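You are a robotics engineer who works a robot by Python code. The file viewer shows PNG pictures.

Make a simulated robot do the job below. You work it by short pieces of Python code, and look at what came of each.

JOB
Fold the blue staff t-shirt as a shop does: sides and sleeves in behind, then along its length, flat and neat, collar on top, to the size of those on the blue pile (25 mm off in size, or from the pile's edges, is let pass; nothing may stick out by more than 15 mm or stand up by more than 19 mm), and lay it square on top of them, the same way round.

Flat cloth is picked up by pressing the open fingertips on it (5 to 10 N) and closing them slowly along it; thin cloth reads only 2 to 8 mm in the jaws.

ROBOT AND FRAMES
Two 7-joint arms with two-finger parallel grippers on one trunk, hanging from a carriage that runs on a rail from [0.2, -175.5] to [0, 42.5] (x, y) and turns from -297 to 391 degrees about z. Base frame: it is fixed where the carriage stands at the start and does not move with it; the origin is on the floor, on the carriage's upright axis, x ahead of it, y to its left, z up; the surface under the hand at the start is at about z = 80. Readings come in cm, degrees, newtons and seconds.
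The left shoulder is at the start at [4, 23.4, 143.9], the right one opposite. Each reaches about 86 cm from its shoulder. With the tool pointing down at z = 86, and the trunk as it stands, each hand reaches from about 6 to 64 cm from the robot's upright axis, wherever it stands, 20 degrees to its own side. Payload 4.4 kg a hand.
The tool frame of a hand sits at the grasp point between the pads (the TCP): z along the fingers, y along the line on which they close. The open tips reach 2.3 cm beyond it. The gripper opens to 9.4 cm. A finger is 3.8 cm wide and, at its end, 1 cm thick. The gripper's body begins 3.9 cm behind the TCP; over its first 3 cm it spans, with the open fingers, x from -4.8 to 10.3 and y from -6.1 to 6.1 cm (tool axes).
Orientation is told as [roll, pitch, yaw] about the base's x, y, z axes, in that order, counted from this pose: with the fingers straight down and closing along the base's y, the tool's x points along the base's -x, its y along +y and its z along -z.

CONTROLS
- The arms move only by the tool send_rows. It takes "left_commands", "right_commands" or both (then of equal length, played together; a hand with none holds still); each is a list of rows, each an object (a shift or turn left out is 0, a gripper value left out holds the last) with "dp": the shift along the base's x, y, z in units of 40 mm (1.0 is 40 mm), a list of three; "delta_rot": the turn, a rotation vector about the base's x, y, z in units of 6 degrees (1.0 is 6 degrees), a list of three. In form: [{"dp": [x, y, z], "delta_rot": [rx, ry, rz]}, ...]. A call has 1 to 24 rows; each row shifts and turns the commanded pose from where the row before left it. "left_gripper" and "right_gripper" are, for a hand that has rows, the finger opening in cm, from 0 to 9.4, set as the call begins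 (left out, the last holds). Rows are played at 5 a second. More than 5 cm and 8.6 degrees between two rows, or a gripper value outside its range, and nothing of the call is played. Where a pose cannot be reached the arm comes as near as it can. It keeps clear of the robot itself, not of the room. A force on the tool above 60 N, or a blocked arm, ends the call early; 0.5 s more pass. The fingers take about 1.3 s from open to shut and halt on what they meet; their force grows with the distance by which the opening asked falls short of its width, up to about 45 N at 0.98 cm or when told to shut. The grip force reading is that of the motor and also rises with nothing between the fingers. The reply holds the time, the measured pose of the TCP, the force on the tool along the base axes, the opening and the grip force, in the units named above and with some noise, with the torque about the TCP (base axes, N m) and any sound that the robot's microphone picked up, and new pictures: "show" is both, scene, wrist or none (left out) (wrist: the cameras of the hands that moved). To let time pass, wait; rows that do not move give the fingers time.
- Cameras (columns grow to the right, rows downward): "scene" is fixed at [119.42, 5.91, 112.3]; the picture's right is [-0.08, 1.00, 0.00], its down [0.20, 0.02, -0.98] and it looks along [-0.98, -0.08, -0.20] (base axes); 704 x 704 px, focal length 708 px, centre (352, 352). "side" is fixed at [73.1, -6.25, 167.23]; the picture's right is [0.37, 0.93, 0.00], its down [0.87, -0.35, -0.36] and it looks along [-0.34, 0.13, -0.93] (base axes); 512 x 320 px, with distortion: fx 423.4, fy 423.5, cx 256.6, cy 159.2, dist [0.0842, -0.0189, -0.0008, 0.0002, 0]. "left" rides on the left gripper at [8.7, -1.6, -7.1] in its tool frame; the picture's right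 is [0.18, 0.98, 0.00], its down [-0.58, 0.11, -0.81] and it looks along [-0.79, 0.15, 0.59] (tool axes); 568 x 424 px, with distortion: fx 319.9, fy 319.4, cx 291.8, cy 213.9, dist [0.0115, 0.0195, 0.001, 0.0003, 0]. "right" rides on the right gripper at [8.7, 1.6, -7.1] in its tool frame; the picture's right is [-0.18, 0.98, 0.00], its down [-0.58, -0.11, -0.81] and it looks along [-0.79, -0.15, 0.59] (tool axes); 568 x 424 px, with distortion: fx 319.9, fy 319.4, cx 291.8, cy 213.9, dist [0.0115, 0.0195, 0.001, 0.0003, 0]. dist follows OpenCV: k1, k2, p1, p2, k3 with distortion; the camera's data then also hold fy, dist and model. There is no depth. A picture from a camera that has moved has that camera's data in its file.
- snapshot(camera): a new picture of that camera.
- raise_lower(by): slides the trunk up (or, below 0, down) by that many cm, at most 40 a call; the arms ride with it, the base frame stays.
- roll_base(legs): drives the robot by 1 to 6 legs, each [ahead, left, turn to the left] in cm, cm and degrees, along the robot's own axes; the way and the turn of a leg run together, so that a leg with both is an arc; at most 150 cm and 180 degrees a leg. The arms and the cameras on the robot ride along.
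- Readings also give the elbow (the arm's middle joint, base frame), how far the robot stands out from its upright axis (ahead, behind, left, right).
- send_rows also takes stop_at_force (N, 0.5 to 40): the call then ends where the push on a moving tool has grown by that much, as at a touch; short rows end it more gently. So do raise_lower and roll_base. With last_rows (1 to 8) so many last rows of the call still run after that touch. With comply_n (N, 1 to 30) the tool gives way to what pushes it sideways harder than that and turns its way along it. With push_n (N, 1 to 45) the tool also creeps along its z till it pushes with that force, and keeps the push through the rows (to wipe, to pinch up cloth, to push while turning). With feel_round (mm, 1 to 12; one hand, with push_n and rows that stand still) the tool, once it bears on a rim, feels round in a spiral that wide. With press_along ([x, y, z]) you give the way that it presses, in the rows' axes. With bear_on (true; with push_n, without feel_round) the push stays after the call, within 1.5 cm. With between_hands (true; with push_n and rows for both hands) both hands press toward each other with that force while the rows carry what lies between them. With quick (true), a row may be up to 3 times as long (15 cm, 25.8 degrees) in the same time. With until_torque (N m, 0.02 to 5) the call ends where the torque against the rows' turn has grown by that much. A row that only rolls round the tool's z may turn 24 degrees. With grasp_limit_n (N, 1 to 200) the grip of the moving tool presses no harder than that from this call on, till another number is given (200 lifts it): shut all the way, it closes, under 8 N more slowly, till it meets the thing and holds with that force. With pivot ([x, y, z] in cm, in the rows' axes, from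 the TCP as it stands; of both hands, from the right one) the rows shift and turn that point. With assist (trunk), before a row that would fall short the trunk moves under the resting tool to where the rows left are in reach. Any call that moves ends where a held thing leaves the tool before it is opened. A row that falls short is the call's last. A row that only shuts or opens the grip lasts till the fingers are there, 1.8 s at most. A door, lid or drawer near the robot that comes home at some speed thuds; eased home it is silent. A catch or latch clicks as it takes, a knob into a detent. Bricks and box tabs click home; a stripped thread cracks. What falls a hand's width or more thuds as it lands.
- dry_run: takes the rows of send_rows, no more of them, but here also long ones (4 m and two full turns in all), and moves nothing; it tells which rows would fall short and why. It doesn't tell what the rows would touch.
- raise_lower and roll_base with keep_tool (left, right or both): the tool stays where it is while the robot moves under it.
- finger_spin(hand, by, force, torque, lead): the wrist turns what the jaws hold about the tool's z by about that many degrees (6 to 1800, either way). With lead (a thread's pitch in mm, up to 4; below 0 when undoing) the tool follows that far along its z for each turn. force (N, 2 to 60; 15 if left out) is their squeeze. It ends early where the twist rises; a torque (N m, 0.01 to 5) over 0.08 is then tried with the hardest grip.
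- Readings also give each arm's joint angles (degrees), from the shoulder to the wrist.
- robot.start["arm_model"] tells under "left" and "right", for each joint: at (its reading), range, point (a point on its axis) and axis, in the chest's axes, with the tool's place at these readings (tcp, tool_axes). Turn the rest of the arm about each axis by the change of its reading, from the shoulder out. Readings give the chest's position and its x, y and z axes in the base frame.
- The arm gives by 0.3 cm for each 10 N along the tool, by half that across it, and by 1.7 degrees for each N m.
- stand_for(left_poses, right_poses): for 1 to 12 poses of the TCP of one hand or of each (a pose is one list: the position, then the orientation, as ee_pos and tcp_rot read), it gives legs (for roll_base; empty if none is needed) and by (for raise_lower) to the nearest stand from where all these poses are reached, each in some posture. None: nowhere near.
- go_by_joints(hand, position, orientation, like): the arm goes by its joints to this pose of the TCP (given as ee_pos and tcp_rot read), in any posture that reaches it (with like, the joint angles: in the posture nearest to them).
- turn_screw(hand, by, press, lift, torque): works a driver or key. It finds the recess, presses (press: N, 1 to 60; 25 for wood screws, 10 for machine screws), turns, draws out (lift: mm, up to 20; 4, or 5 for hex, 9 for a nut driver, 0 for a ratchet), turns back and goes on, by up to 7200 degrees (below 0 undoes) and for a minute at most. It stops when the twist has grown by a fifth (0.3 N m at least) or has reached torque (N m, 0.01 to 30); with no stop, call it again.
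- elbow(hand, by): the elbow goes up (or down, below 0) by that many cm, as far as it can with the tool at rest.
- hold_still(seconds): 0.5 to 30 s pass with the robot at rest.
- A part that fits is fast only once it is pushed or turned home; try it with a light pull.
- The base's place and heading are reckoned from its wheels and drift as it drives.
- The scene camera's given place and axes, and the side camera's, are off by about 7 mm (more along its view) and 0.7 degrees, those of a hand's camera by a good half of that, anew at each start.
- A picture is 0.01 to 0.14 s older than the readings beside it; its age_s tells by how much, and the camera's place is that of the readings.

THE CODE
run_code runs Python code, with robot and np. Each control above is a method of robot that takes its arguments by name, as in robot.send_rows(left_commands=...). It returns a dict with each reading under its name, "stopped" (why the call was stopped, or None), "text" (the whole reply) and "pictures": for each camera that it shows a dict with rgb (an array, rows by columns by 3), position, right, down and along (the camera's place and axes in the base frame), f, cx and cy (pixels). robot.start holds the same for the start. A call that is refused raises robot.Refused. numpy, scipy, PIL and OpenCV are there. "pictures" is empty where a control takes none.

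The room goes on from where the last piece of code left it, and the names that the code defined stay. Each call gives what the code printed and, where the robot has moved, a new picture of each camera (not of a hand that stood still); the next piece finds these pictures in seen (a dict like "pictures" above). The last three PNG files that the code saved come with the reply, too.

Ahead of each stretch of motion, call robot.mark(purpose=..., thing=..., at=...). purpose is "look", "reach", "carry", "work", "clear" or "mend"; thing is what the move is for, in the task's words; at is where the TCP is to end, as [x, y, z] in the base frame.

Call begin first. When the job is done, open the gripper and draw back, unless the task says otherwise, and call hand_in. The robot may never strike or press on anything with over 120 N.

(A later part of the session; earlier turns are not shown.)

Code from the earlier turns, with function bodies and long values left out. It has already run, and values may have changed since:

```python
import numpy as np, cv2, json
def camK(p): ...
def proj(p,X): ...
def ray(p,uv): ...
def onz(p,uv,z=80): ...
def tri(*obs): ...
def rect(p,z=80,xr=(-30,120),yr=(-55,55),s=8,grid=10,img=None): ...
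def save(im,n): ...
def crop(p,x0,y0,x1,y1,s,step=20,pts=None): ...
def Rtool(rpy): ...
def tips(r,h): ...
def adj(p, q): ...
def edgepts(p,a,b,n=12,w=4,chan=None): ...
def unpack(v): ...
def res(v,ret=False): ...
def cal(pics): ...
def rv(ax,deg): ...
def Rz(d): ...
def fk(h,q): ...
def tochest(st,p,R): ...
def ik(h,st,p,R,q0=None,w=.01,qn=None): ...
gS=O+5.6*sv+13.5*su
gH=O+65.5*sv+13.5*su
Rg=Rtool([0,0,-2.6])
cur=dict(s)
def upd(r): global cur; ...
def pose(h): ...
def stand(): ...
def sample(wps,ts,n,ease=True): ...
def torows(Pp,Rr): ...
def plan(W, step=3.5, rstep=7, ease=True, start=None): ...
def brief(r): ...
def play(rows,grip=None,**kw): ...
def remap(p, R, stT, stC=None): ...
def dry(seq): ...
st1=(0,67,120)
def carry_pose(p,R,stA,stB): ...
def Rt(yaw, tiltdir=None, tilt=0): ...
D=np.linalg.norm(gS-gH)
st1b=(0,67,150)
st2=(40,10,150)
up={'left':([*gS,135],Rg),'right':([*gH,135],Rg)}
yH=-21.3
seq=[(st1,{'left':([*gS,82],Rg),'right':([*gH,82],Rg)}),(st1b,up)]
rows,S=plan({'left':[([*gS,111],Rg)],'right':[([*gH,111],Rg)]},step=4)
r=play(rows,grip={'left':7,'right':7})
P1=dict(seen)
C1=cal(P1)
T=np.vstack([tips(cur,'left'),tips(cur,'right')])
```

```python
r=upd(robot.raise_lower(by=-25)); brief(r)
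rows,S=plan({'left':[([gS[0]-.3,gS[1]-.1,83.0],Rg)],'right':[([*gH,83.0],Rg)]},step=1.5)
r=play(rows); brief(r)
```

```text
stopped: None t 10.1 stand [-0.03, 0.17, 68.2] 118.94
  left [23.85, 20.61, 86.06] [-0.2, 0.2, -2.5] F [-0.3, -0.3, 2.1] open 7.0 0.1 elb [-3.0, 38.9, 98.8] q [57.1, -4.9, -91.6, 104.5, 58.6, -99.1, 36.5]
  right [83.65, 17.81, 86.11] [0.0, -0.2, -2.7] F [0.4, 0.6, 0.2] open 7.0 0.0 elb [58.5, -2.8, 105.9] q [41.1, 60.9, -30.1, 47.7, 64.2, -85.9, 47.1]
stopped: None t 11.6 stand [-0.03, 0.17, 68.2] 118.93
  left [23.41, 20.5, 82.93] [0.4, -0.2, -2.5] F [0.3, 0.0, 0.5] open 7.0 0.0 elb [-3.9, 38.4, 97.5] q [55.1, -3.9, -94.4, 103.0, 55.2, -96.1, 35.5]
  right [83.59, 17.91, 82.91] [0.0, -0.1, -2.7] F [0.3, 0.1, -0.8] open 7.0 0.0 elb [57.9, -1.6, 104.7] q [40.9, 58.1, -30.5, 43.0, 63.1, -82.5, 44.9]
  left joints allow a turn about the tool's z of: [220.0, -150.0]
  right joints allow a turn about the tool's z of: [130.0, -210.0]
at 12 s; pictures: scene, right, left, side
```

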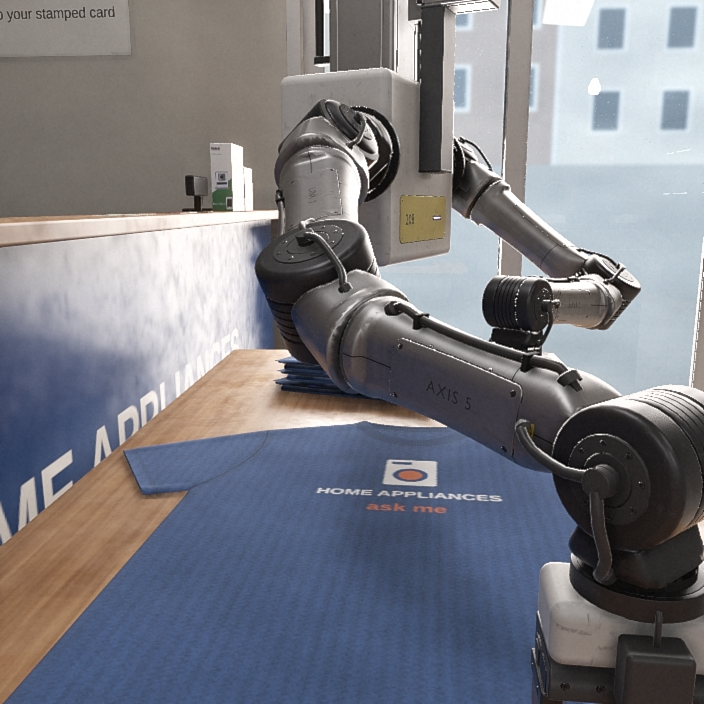

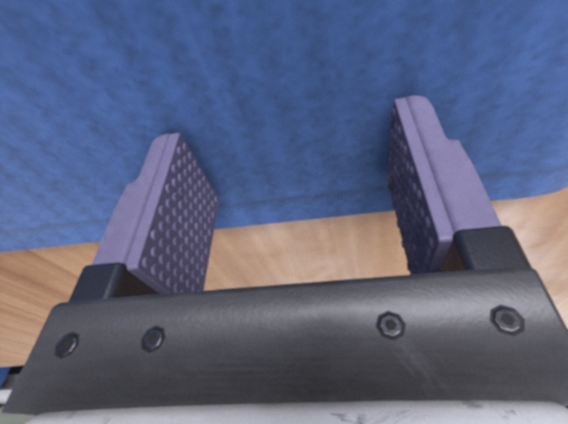

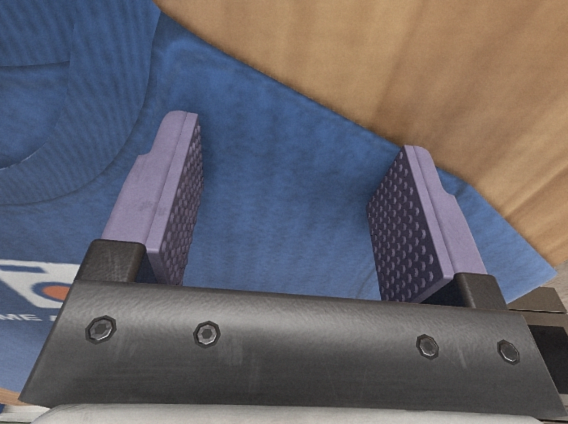

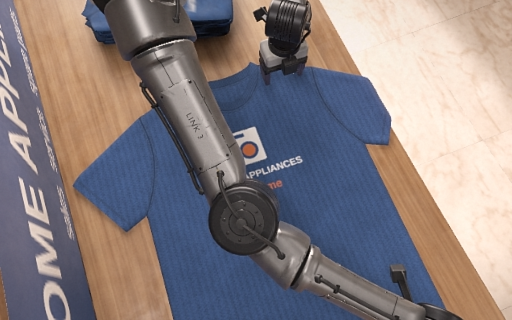

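```python
Z=lambda n:[dict(dp=[0,0,0]) for _ in range(n)]
def short():
    print(cur['time'],*[(h[0],cur[h+'_ee_pos'],cur[h+'_force'],cur[h+'_opening'],cur[h+'_grasp_force']) for h in('left','right')])
robot.mark(purpose='reach',thing='blue staff t-shirt',at=[float(gH[0]),float(gH[1]),82.3])
r=upd(robot.send_rows(left_commands=Z(5),right_commands=Z(5),push_n=7)); brief(r)
```

```text
stopped: None t 13.0 stand [-0.03, 0.17, 68.2] 118.94
  left [23.5, 20.51, 82.53] [0.1, -0.2, -2.6] F [-1.6, -0.5, 6.4] open 7.0 0.1 elb [-3.9, 38.4, 97.3] q [54.8, -3.9, -94.6, 102.5, 55.0, -95.6, 35.1]
  right [83.7, 17.94, 82.56] [0.0, 0.3, -2.7] F [-2.5, -1.6, 8.4] open 7.0 0.0 elb [57.8, -1.1, 104.6] q [41.6, 57.4, -30.5, 41.2, 62.9, -82.4, 43.9]
  left joints allow a turn about the tool's z of: [220.0, -160.0]
  right joints allow a turn about the tool's z of: [130.0, -210.0]
at 13 s; pictures: scene, right, left, side
```

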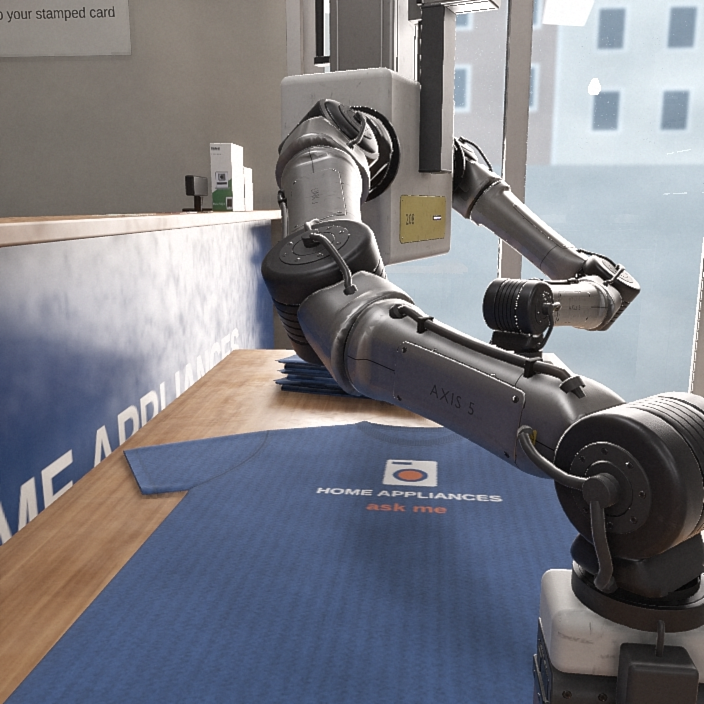

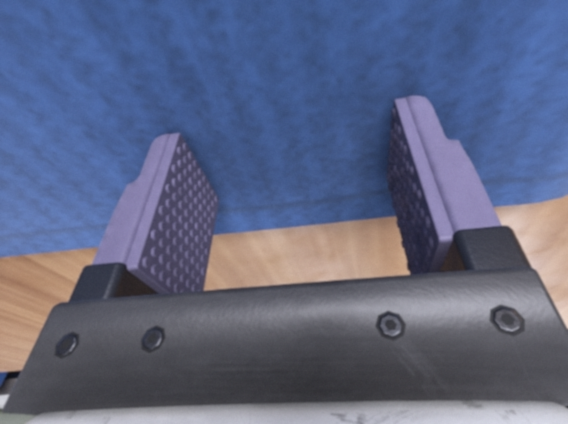

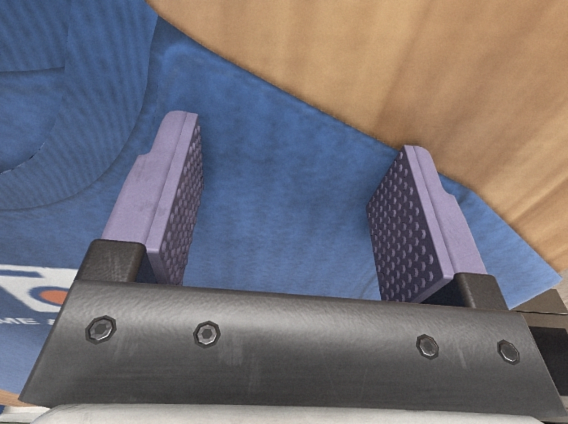

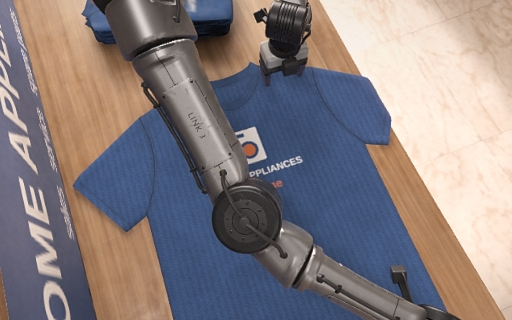

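```python
for g in (5.5,4,2.5,1.3):
    r=upd(robot.send_rows(left_commands=Z(1),right_commands=Z(1),left_gripper=g,right_gripper=g,push_n=7)); short()
r=upd(robot.send_rows(left_commands=Z(3),right_commands=Z(3),left_gripper=0,right_gripper=0,push_n=7)); brief(r)
```

```text
18.2 ('l', [23.59, 20.58, 82.52], [-0.5, 0.1, 6.2], 5.46, 0.0) ('r', [83.76, 17.94, 82.57], [-0.9, -0.3, 7.4], 5.54, 1.4)
19.5 ('l', [23.62, 20.53, 82.52], [-1.8, 0.0, 6.9], 3.98, 1.1) ('r', [83.76, 17.91, 82.57], [-0.3, -0.2, 6.8], 3.81, 1.1)
20.7 ('l', [23.58, 20.49, 82.52], [0.2, -1.0, 7.2], 2.29, 1.0) ('r', [83.75, 17.92, 82.57], [-0.6, 0.1, 7.2], 2.29, 1.1)
21.3 ('l', [23.57, 20.5, 82.53], [-0.1, 0.2, 6.8], 1.35, 2.8) ('r', [83.74, 17.92, 82.58], [-0.6, -0.4, 6.9], 1.35, 2.5)
stopped: None t 26.9 stand [-0.03, 0.17, 68.2] 118.93
  left [23.62, 20.48, 82.55] [0.1, -0.4, -2.7] F [-0.5, -0.4, 6.6] open 0.38 44.6 elb [-4.0, 38.3, 97.2] q [54.6, -3.9, -94.5, 102.6, 54.7, -95.6, 35.0]
  right [83.74, 17.98, 82.59] [0.4, 0.0, -2.8] F [0.4, 1.0, 6.9] open 0.63 15.2 elb [57.8, -1.4, 104.5] q [40.8, 57.7, -30.1, 42.2, 63.1, -82.0, 44.3]
  left joints allow a turn about the tool's z of: [220.0, -160.0]
  right joints allow a turn about the tool's z of: [130.0, -210.0]
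at 27 s; pictures: scene, right, left, side
```

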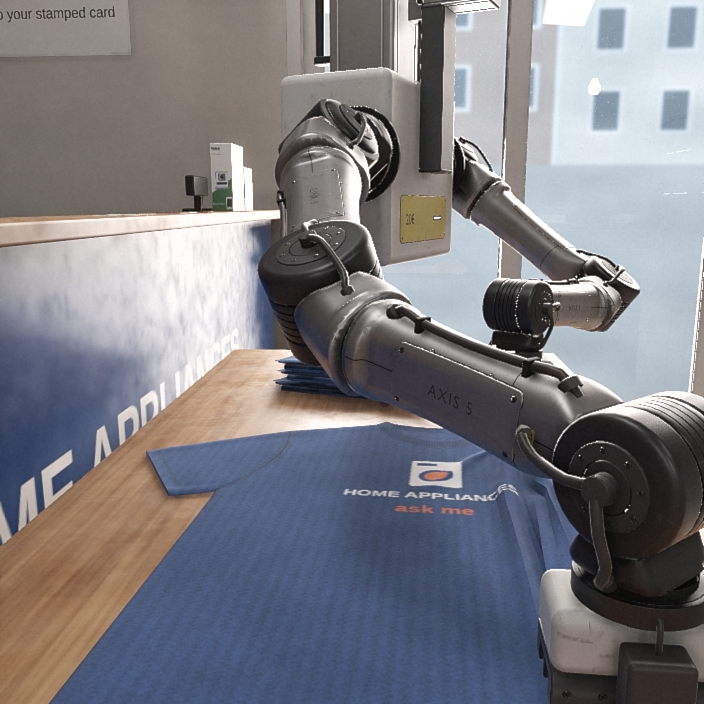

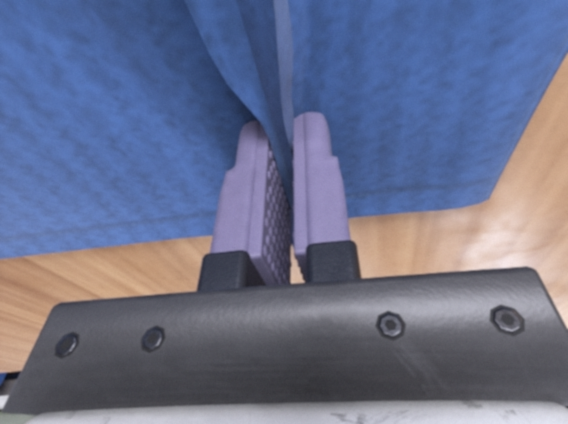

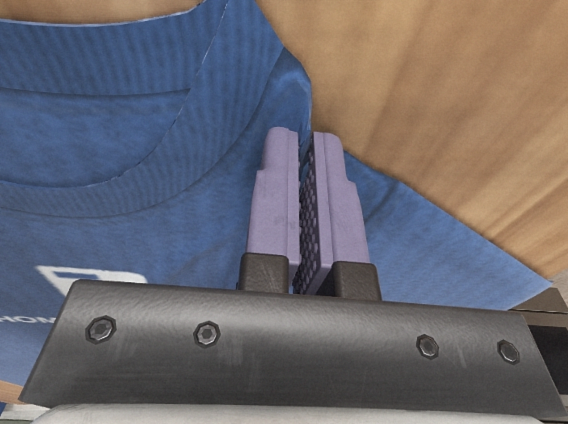

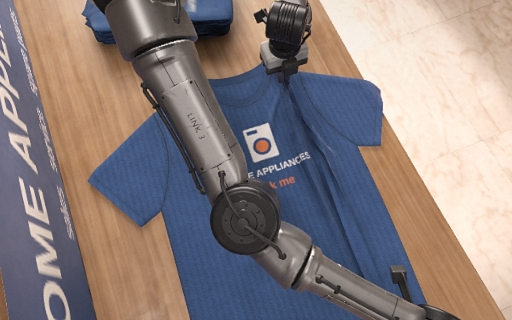

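```python
Pa=dict(seen)
robot.mark(purpose='work',thing='blue staff t-shirt',at=[float(gH[0]),float(gH[1]),135.])
pl,Rl=pose('left');pr,Rr=pose('right')
rows,S=plan({'left':[([pl[0],pl[1],94],Rg)],'right':[([pr[0],pr[1],94],Rg)]},step=1.8)
r=play(rows); brief(r)
save(np.hstack([crop(Pa['left'],220,60,380,300,4),crop(Pa['right'],200,60,360,300,4)]),'a.png')
```

```text
stopped: None t 28.8 stand [-0.03, 0.17, 68.2] 118.99
  left [23.37, 20.44, 93.61] [0.1, 0.2, -2.6] F [-0.4, 0.6, -2.5] open 0.38 44.6 elb [-1.0, 41.89, 106.0] q [69.5, -6.1, -90.5, 110.1, 71.4, -98.6, 43.9]
  right [83.53, 17.88, 93.61] [-0.3, 0.1, -2.3] F [-0.8, 0.6, -3.0] open 0.61 15.1 elb [59.4, -4.0, 108.6] q [44.7, 64.7, -28.4, 54.5, 64.4, -94.8, 49.5]
  left joints allow a turn about the tool's z of: [220.0, -130.0]
  right joints allow a turn about the tool's z of: [130.0, -220.0]
at 29 s; pictures: scene, right, left, side, a.png
```

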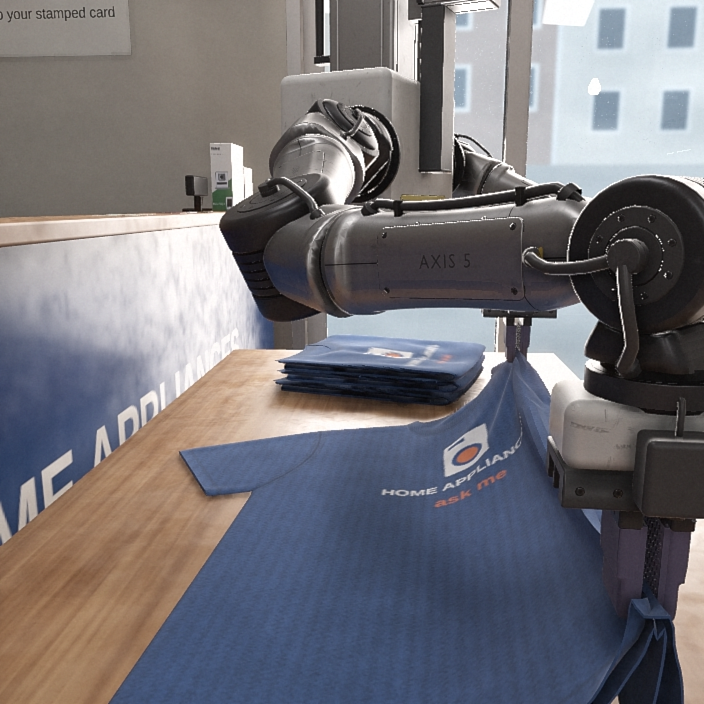

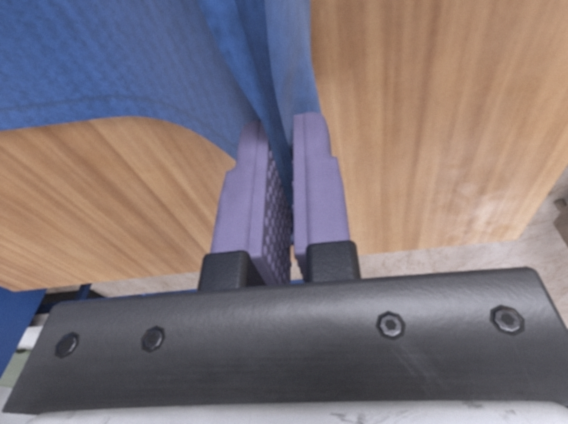

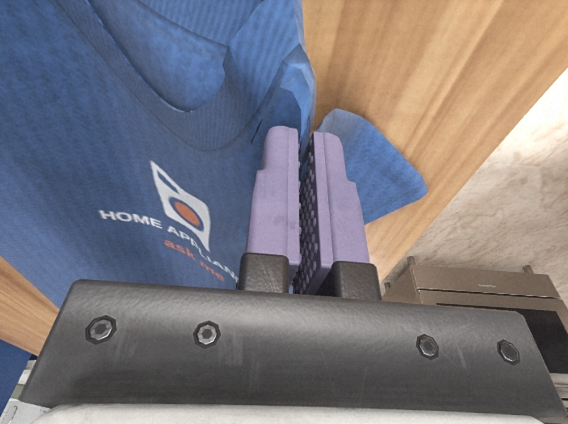

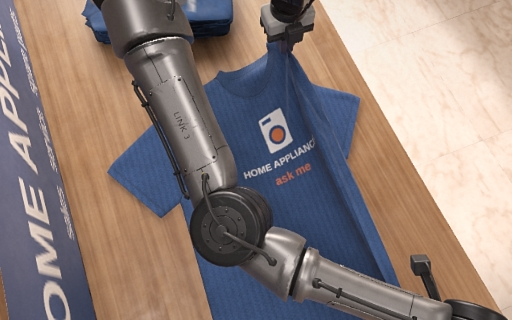

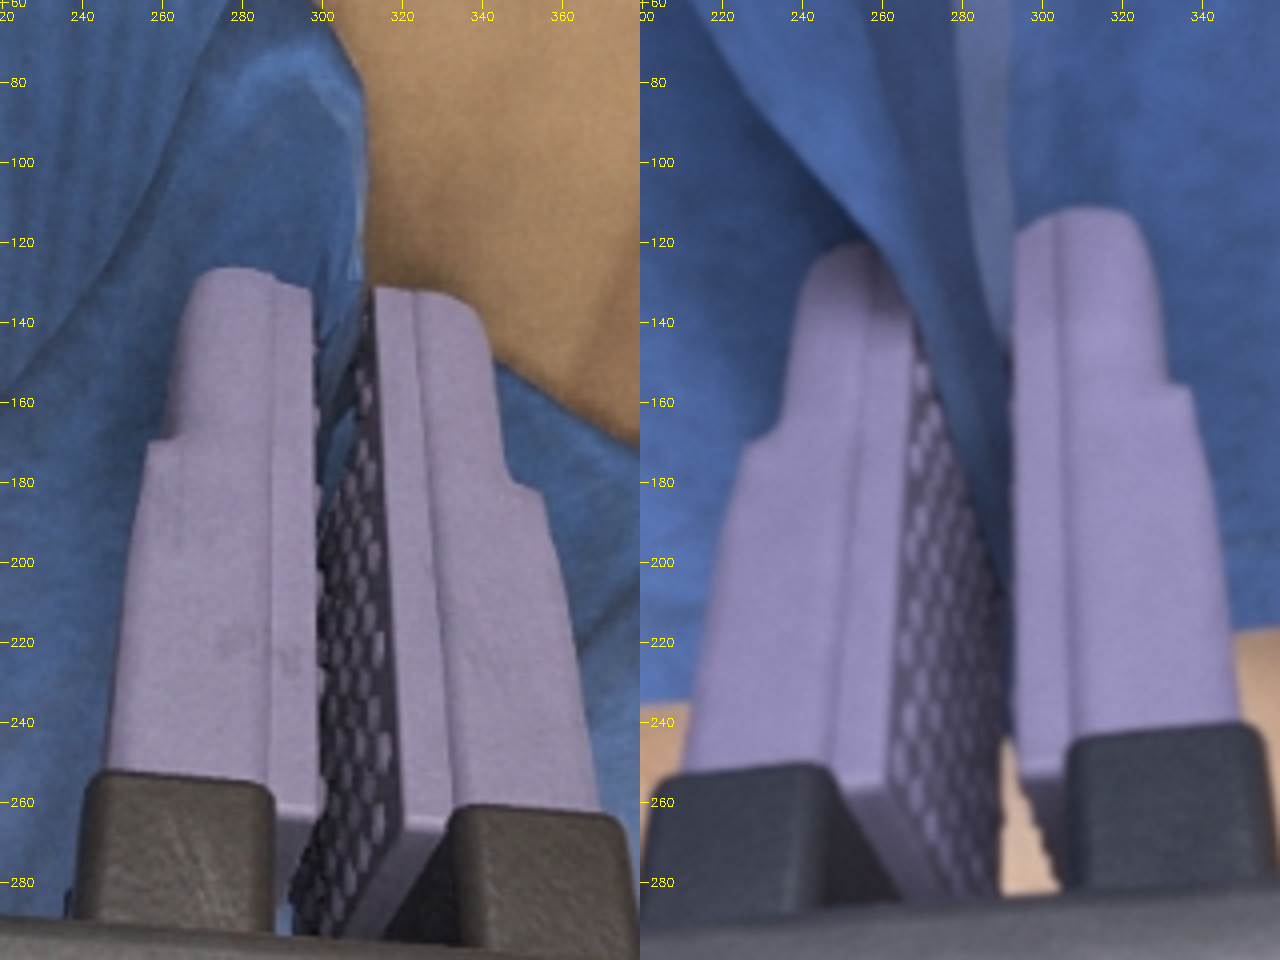

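```python
save(crop(seen['scene'],560,540,704,704,7),'a.png')
save(crop(seen['left'],120,0,440,290,4),'b.png')
print(r['text'])
```

```text
time: 28.8
left_ee_pos: [23.37, 20.44, 93.61]
left_tcp_rot: [0.1, 0.2, -2.6]
left_force: [-0.4, 0.6, -2.5]
left_ft_torque: [0.03, -0.18, -0.06]
left_opening: 0.38
left_grasp_force: 44.6
left_joint angles: [69.5, -6.1, -90.5, 110.1, 71.4, -98.6, 43.9]
left_elbow: [-1.0, 41.89, 106.0]
right_ee_pos: [83.53, 17.88, 93.61]
right_tcp_rot: [-0.3, 0.1, -2.3]
right_force: [-0.8, 0.6, -3.0]
right_ft_torque: [0.13, 0.06, 0.13]
right_opening: 0.61
right_grasp_force: 15.1
right_joint angles: [44.7, 64.7, -28.4, 54.5, 64.4, -94.8, 49.5]
right_elbow: [59.4, -4.0, 108.6]
left joints allow a turn about the tool's z of: [220.0, -130.0]
right joints allow a turn about the tool's z of: [130.0, -220.0]
trunk travel left (down, up): [-32.6, 44.4]
robot x, y, heading: [-0.03, 0.17, 68.2]
stands out: [53.0, 9.0, 30.0, 76.0]
chest position: [-0.01, 0.0, 118.99]
chest axes: [[0.3684, 0.9297, -0.0001], [-0.9297, 0.3684, 0.0001], [0.0002, 0.0001, 1.0]]
at 29 s; pictures: a.png, b.png
```

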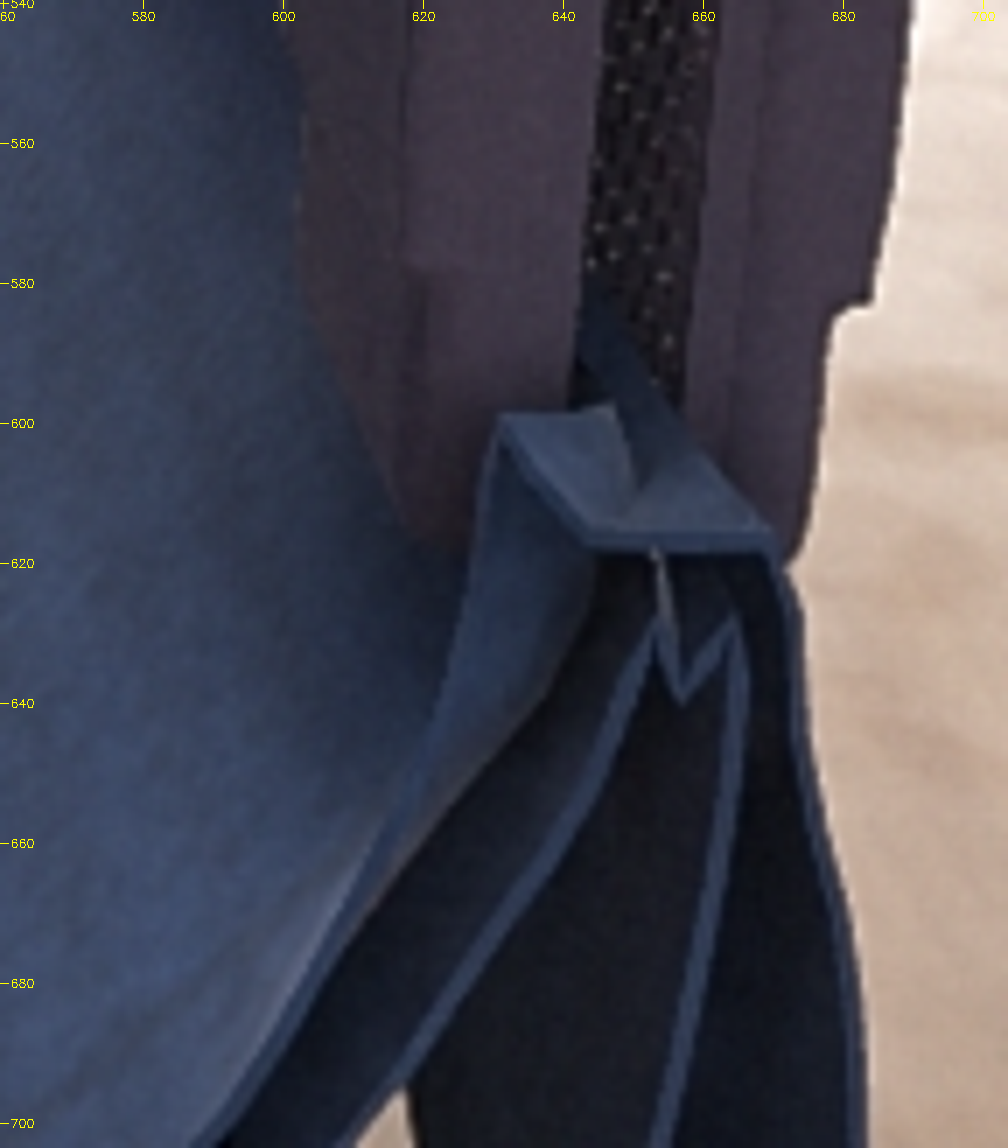

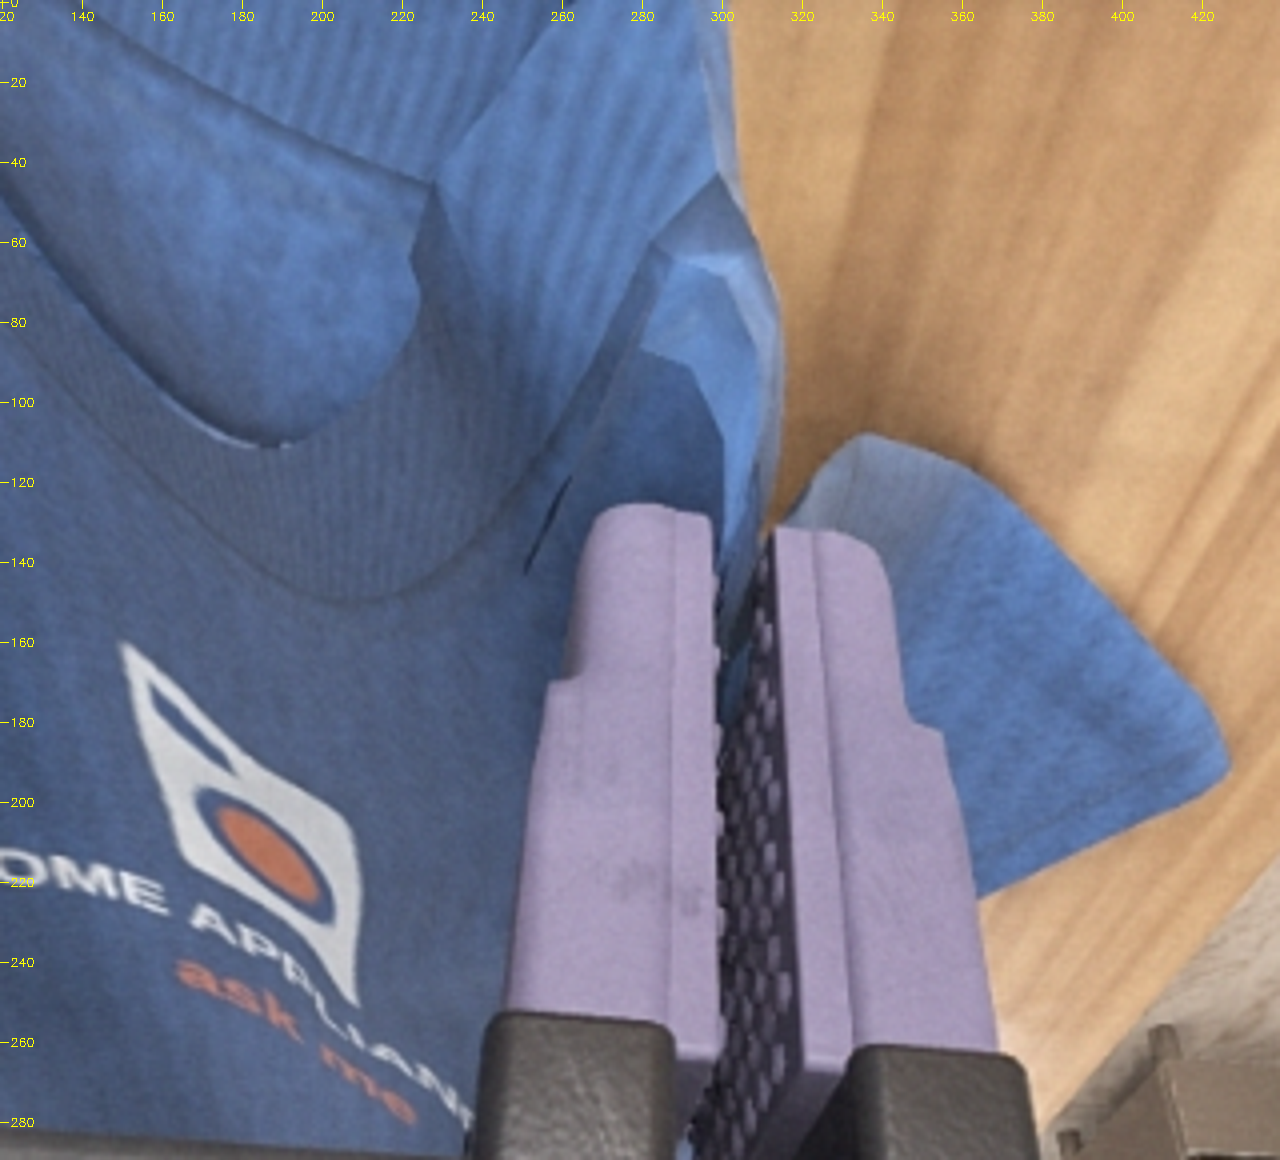

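```python
gL=np.array([23.5,20.48]);gR=np.array([83.75,17.92]);D=np.linalg.norm(gL-gR);print(D)
rows,S=plan({'left':[([*gL,104],Rg)],'right':[([*gR,104],Rg)]},step=2.5)
r=play(rows); short()
r=upd(robot.raise_lower(by=31)); brief(r)
```

```text
60.3043621971081
30.9 ('l', [23.6, 20.55, 104.06], [-0.8, -1.0, -2.3], 0.38, 45.0) ('r', [83.78, 17.98, 103.98], [0.4, 0.7, -1.9], 0.61, 15.1)
stopped: None t 35.7 stand [-0.03, 0.17, 68.2] 149.92
  left [23.61, 20.56, 134.96] [0.1, 0.2, -2.6] F [-1.1, -1.4, -1.8] open 0.38 44.6 elb [0.6, 43.5, 147.4] q [85.6, -7.6, -84.9, 111.5, 88.1, -97.1, 47.8]
  right [83.73, 18.02, 134.87] [-0.3, 0.1, -2.8] F [0.9, -0.2, -2.1] open 0.61 15.6 elb [60.2, -3.3, 143.4] q [57.2, 66.6, -29.9, 56.2, 62.2, -106.5, 50.0]
at 36 s; pictures: scene, right, left, side
```

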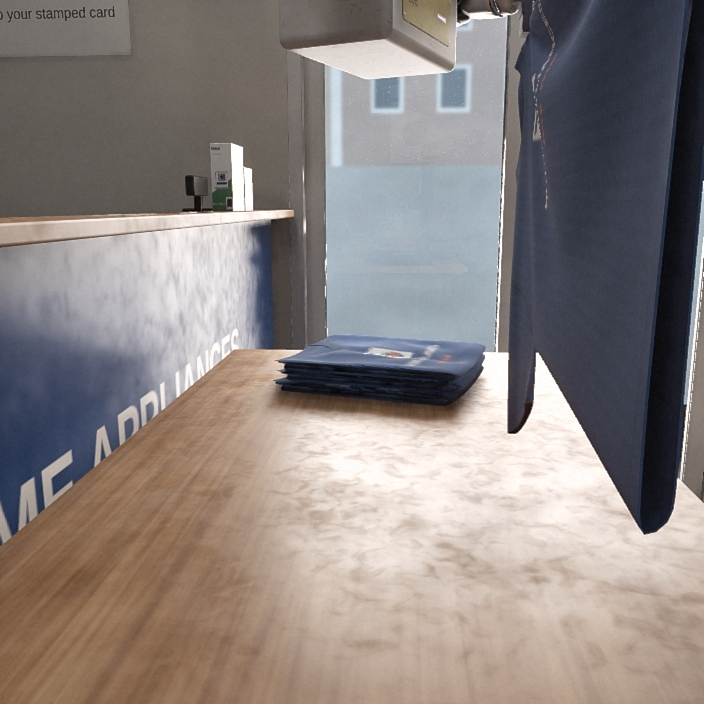

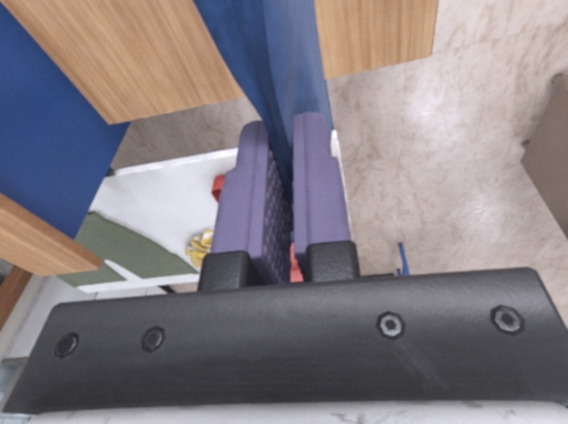

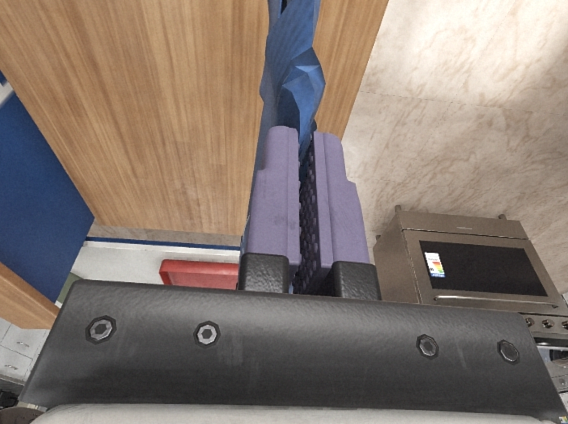

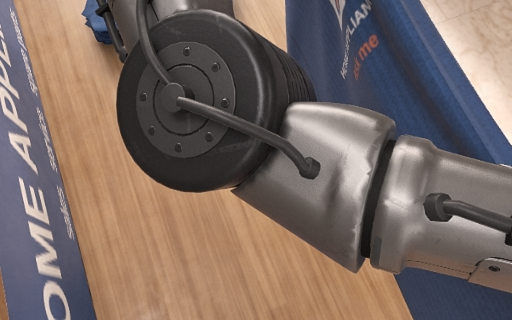

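```python
Cs=cal(dict(seen))
def onx(p,uv,x):
    C,Dd=ray(p,uv); return C+Dd*((x-C[0])/Dd[:,0:1])
print(onx(Cs['scene'],[(647,533)],87.5),onx(Cs['scene'],[(512,433)],35))
def leg(dy,dh):
    h=stand()[1]; a=np.radians(h+dh/2); k=1 if abs(dh)<1e-6 else np.radians(dh/2)/np.sin(np.radians(dh/2))
    return [float(dy*np.sin(a)*k),float(dy*np.cos(a)*k),float(dh)]
robot.mark(purpose='carry',thing='blue staff t-shirt',at=[66.,-21.3,134.])
lg=leg(20,-22);print(lg)
r=upd(robot.roll_base(legs=[lg])); brief(r)
```

```text
[[87.5  16.99 96.66]] [[35.   18.83 84.46]]
[16.915051895524662, 10.90100707196533, -22.0]
stopped: None t 37.4 stand [-0.75, 19.55, 46.9] 149.92
  left [29.44, 30.34, 134.99] [0.1, 0.2, -24.0] F [-0.2, 0.4, 0.0] open 0.38 45.3 elb [16.4, 60.1, 147.4] q [85.6, -7.6, -84.9, 111.5, 88.1, -97.1, 47.9]
  right [84.46, 5.92, 134.92] [-0.1, 0.1, -24.1] F [-0.4, 1.3, -1.3] open 0.61 14.8 elb [54.8, -5.3, 143.4] q [56.9, 66.8, -29.7, 56.4, 62.4, -106.4, 49.9]
at 37 s; pictures: scene, right, left, side
```

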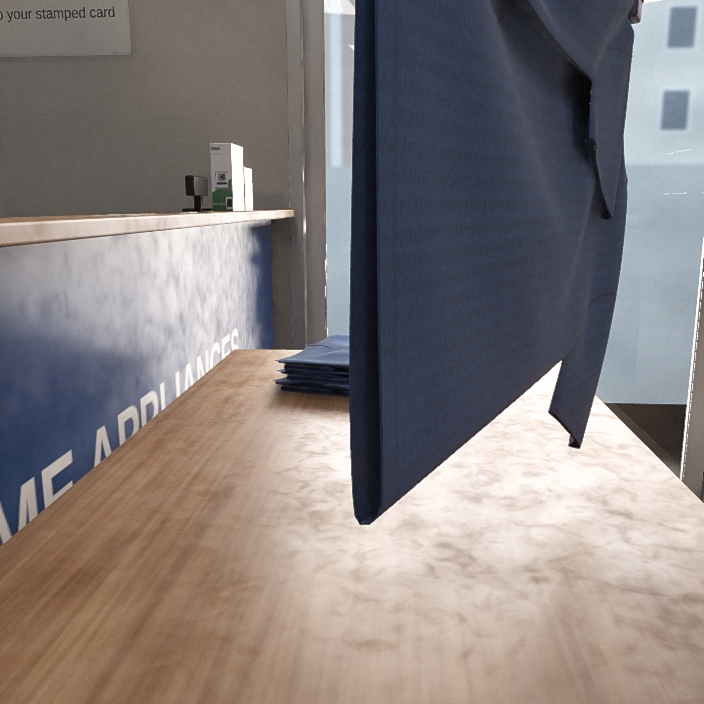

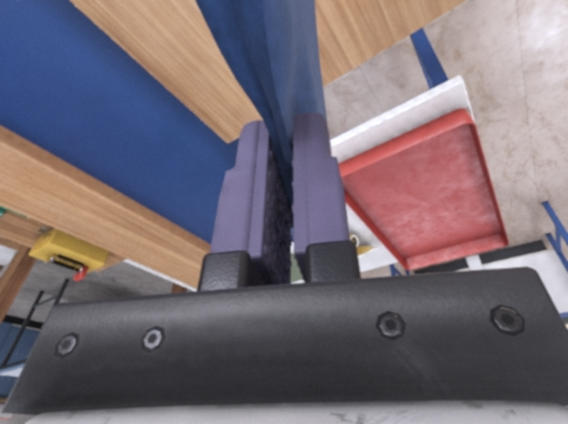

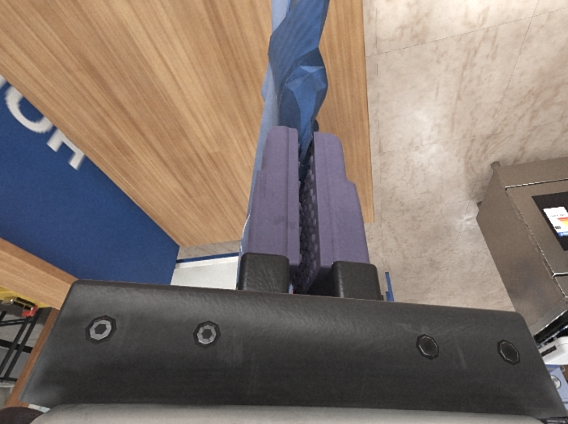

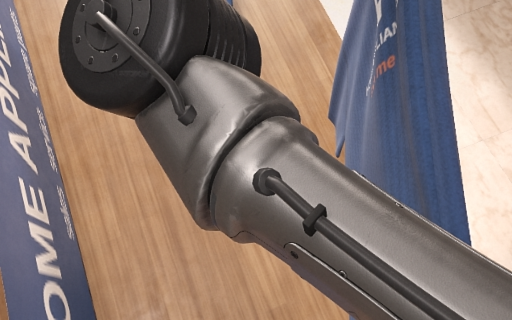

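```python
lg=leg(40-stand()[0],11-stand()[1]);print(lg)
r=upd(robot.roll_base(legs=[lg])); brief(r); print(cur['chest position'],cur['chest axes'])
```

```text
[10.062542507991134, 18.19072664054765, -35.9]
stopped: None t 42.2 stand [-0.0, 40.36, 10.7] 149.92
  left [29.92, 31.3, 134.96] [0.1, 0.2, -60.4] F [0.0, -0.6, -0.9] open 0.38 45.1 elb [37.1, 62.9, 147.4] q [85.6, -7.6, -84.9, 111.5, 88.1, -97.1, 47.9]
  right [59.64, -21.04, 134.89] [-0.1, 0.1, -60.5] F [-1.0, 1.6, -0.1] open 0.6 13.9 elb [29.1, -12.5, 143.4] q [56.9, 66.8, -29.7, 56.4, 62.4, -106.4, 49.9]
[-0.02, 40.38, 149.92] [[0.9833, 0.1818, -0.0002], [-0.1818, 0.9833, 0.0001], [0.0002, 0.0, 1.0]]
at 42 s; pictures: scene, right, left, side
```

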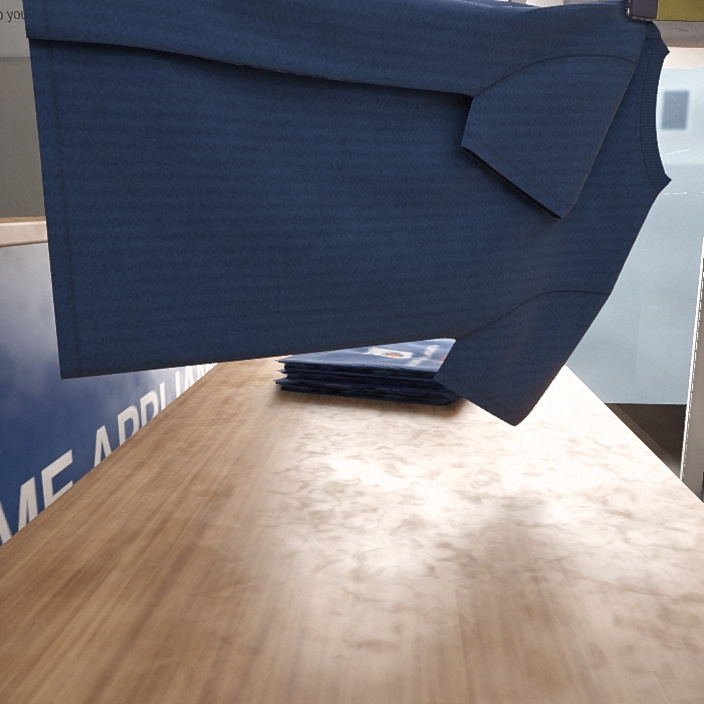

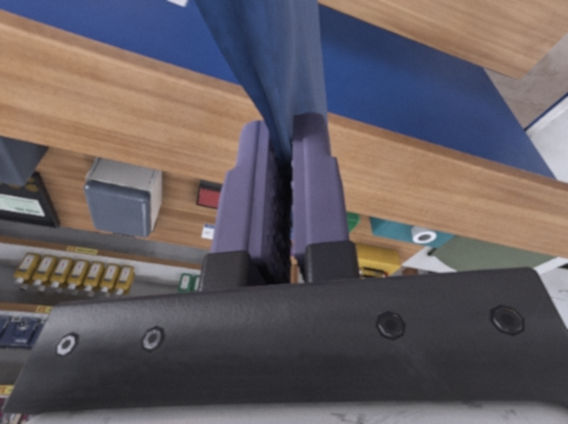

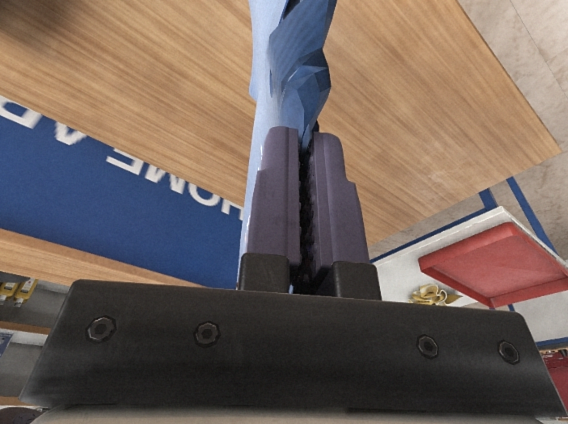

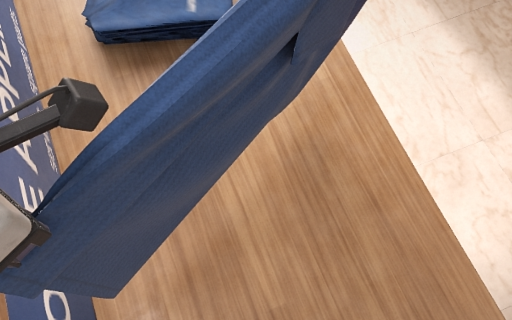

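```python
P2=dict(seen);C2=cal(P2)
pl,_=pose('left');pr,_=pose('right')
e1=(pl-pr);e1[2]=0;e1/=np.linalg.norm(e1);nrm=np.cross(e1,[0,0,1])
def onplane(p,uv,p0,n):
    C,Dd=ray(p,uv); return C+Dd*(((p0-C)@n)/(Dd@n))[:,None]
for nm,uv in dict(hemB=(61,379),flapAhem=(27,37),armpitA=(473,96),cuffA=(461,148),tipA=(561,218),colA=(669,53),colB=(671,180),shB=(608,297),tipB=(515,426),cuffB=(435,378),armpitB=(455,338),mid=(300,76),top=(560,6)).items():
    X=onplane(C2['scene'],[uv],pr,nrm)[0]; print(nm,round((X-pr)@e1,1),round(X[2],1))
print('left: corners',onz(C2['left'],[(562,153)],79.86),'L edge',onz(C2['left'],edgepts(P2['left'],(462,5),(555,142),4),79.86)[:,:2],'end',onz(C2['left'],edgepts(P2['left'],(550,159),(385,251),4),79.86)[:,:2],'R edge',onz(C2['left'],edgepts(P2['left'],(8,98),(235,204),4),79.86)[:,:2])
print('right: corner',onz(C2['right'],[(517,79)],79.86),'R edge',onz(C2['right'],edgepts(P2['right'],(335,9),(505,75),4),79.86)[:,:2])
print('slab edge',onz(C2['right'],edgepts(P2['right'],(10,15),(230,81),4),110.5)[:,:2],onz(C2['right'],edgepts(P2['right'],(340,116),(555,179),4),110.5)[:,:2])
```

```text
hemB -4.1 97.2
flapAhem -4.4 125.2
armpitA 38.3 123.3
cuffA 37.0 118.0
tipA 51.1 110.6
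colA 66.3 129.9
colB 68.5 115.1
shB 59.3 100.9
tipB 45.8 86.0
cuffB 34.4 93.2
armpitB 36.9 97.5
mid 18.8 123.9
top 49.3 133.3
left: corners [[113.73  39.37  79.86]] L edge [[ 61.17  39.57]
 [ 73.34  39.63]
 [ 88.59  39.73]
 [108.24  39.45]] end [[113.48  36.78]
 [114.26  22.65]
 [118.92   3.66]
 [122.05 -20.97]] R edge [[  3.81 -33.15]
 [ 18.17 -33.04]
 [ 36.76 -33.18]
 [ 61.33 -34.23]]
right: corner [[112.18 -32.71  79.86]] R edge [[ 71.24 -32.75]
 [ 82.63 -32.71]
 [ 95.25 -32.77]
 [109.05 -32.57]]
slab edge [[ 37.14 -32.82]
 [ 42.67 -32.79]
 [ 49.1  -32.78]
 [ 56.46 -32.77]] [[ 69.46 -32.73]
 [ 79.29 -32.7 ]
 [ 90.41 -32.68]
 [102.69 -32.45]]
at 42 s; pictures: none, as the robot has not moved
```

```python
yR=-20.7; yL=yR+D
def both(x,z,t): 
    R=Rt(-90,[1,0],t); return ([x,yL,z],R),([x,yR,z],R)
# swing the left hand round the right at constant span
W={'left':[],'right':[]}
a0=np.degrees(np.arctan2(e1[1],e1[0]))
for f in (.25,.5,.75,1):
    a=a0+(90-a0)*f; c=np.array([pr[0]+(66-pr[0])*f,pr[1]+(yR-pr[1])*f,135-2*f*f])
    R=Rz(a-90)@Rt(-90,[1,0],22*f)
    W['right'].append((c,R)); W['left'].append((c+D*np.array([np.cos(np.radians(a)),np.sin(np.radians(a)),0]),R))
rowsA,SA=plan(W,step=2.6)
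print(len(rowsA['left']),np.ptp(np.linalg.norm(SA['left'][0]-SA['right'][0],axis=1)))
W2={'left':[],'right':[]}
for x,z,t in[(62.5,128.5,24),(54,121,26),(42,110,30),(30,98.7,34)]:
    l,rr=both(x,z,t);W2['left'].append(l);W2['right'].append(rr)
st=stand()
dry([(st,{h:W[h][i] for h in W}) for i in range(4)]+[(st,{h:W2[h][i] for h in W}) for i in range(4)]+[(st,dict(zip(('left','right'),both(13.5,83.7,40))))])
r=play(rowsA); brief(r)
```

```text
15 0.13893893270082458
every row is in reach
stopped: None t 48.9 stand [-0.0, 40.39, 10.6] 149.96
  left [66.02, 39.62, 133.0] [22.0, -0.3, -90.1] F [-1.8, -0.6, 0.2] open 0.38 45.1 elb [37.2, 63.2, 148.5] q [87.6, -7.2, -89.3, 54.7, 70.1, -75.8, -36.3]
  right [65.95, -20.82, 133.06] [22.0, 0.2, -90.1] F [-0.1, 0.3, -2.5] open 0.51 44.7 elb [29.4, -11.6, 140.8] q [49.9, 63.4, -19.9, 56.1, 61.2, -84.4, 78.3]
  left joints allow a turn about the tool's z of: [130.0, -230.0]
  right joints allow a turn about the tool's z of: [100.0, -250.0]
at 49 s; pictures: scene, right, left, side
```

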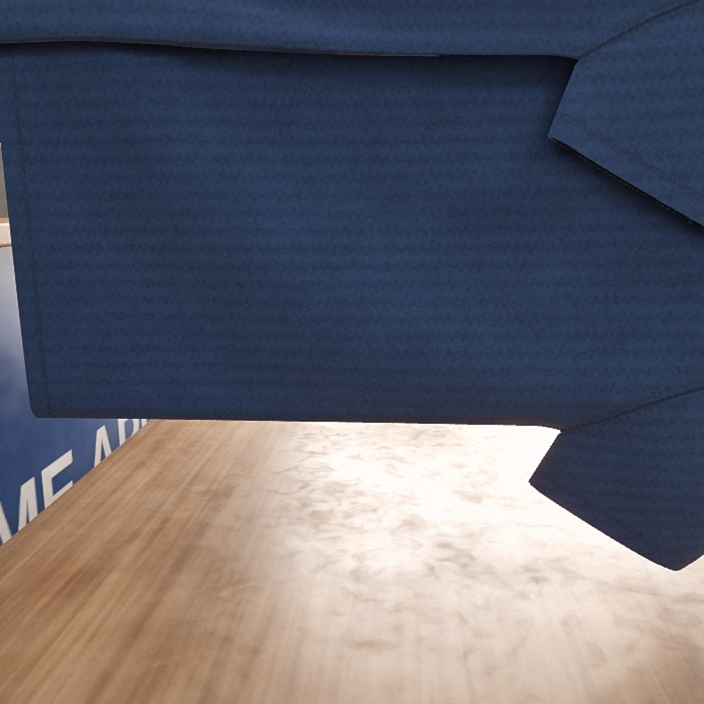

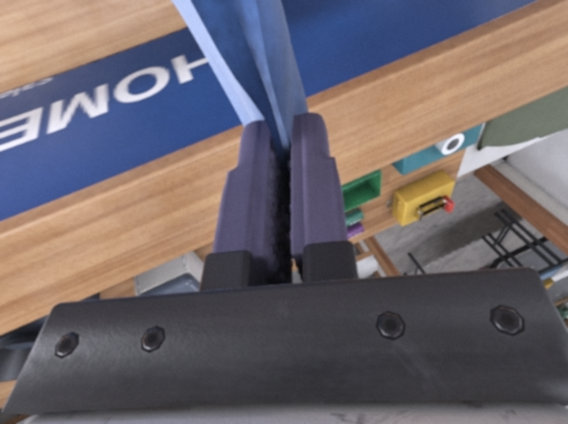

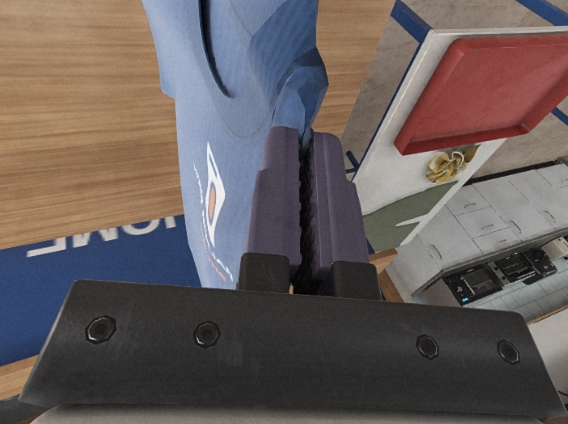

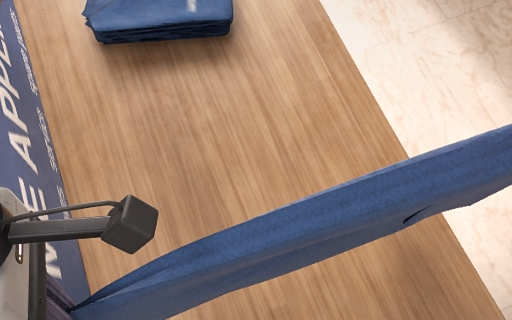

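```python
robot.mark(purpose='work',thing='blue staff t-shirt',at=[13.5,yR,83.7])
rowsB,SB=plan(W2,step=2.3)
print(len(rowsB['left']))
r=play(rowsB); brief(r)
```

```text
22
stopped: None t 53.8 stand [-0.0, 40.39, 10.7] 149.96
  left [30.08, 39.6, 98.72] [33.7, 0.2, -89.7] F [0.4, -0.5, -0.4] open 0.38 44.6 elb [28.2, 68.3, 125.8] q [52.7, 2.3, -124.1, 100.0, 11.6, -82.6, 26.4]
  right [30.02, -20.62, 98.68] [33.9, -0.1, -90.0] F [-0.2, 0.0, -2.7] open 0.51 44.9 elb [-4.9, -10.5, 129.4] q [-47.1, 41.2, 27.1, 85.9, 74.8, -29.4, 60.8]
  left joints allow a turn about the tool's z of: [220.0, -230.0]
  right joints allow a turn about the tool's z of: [220.0, -360.0]
at 54 s; pictures: scene, right, left, side
```

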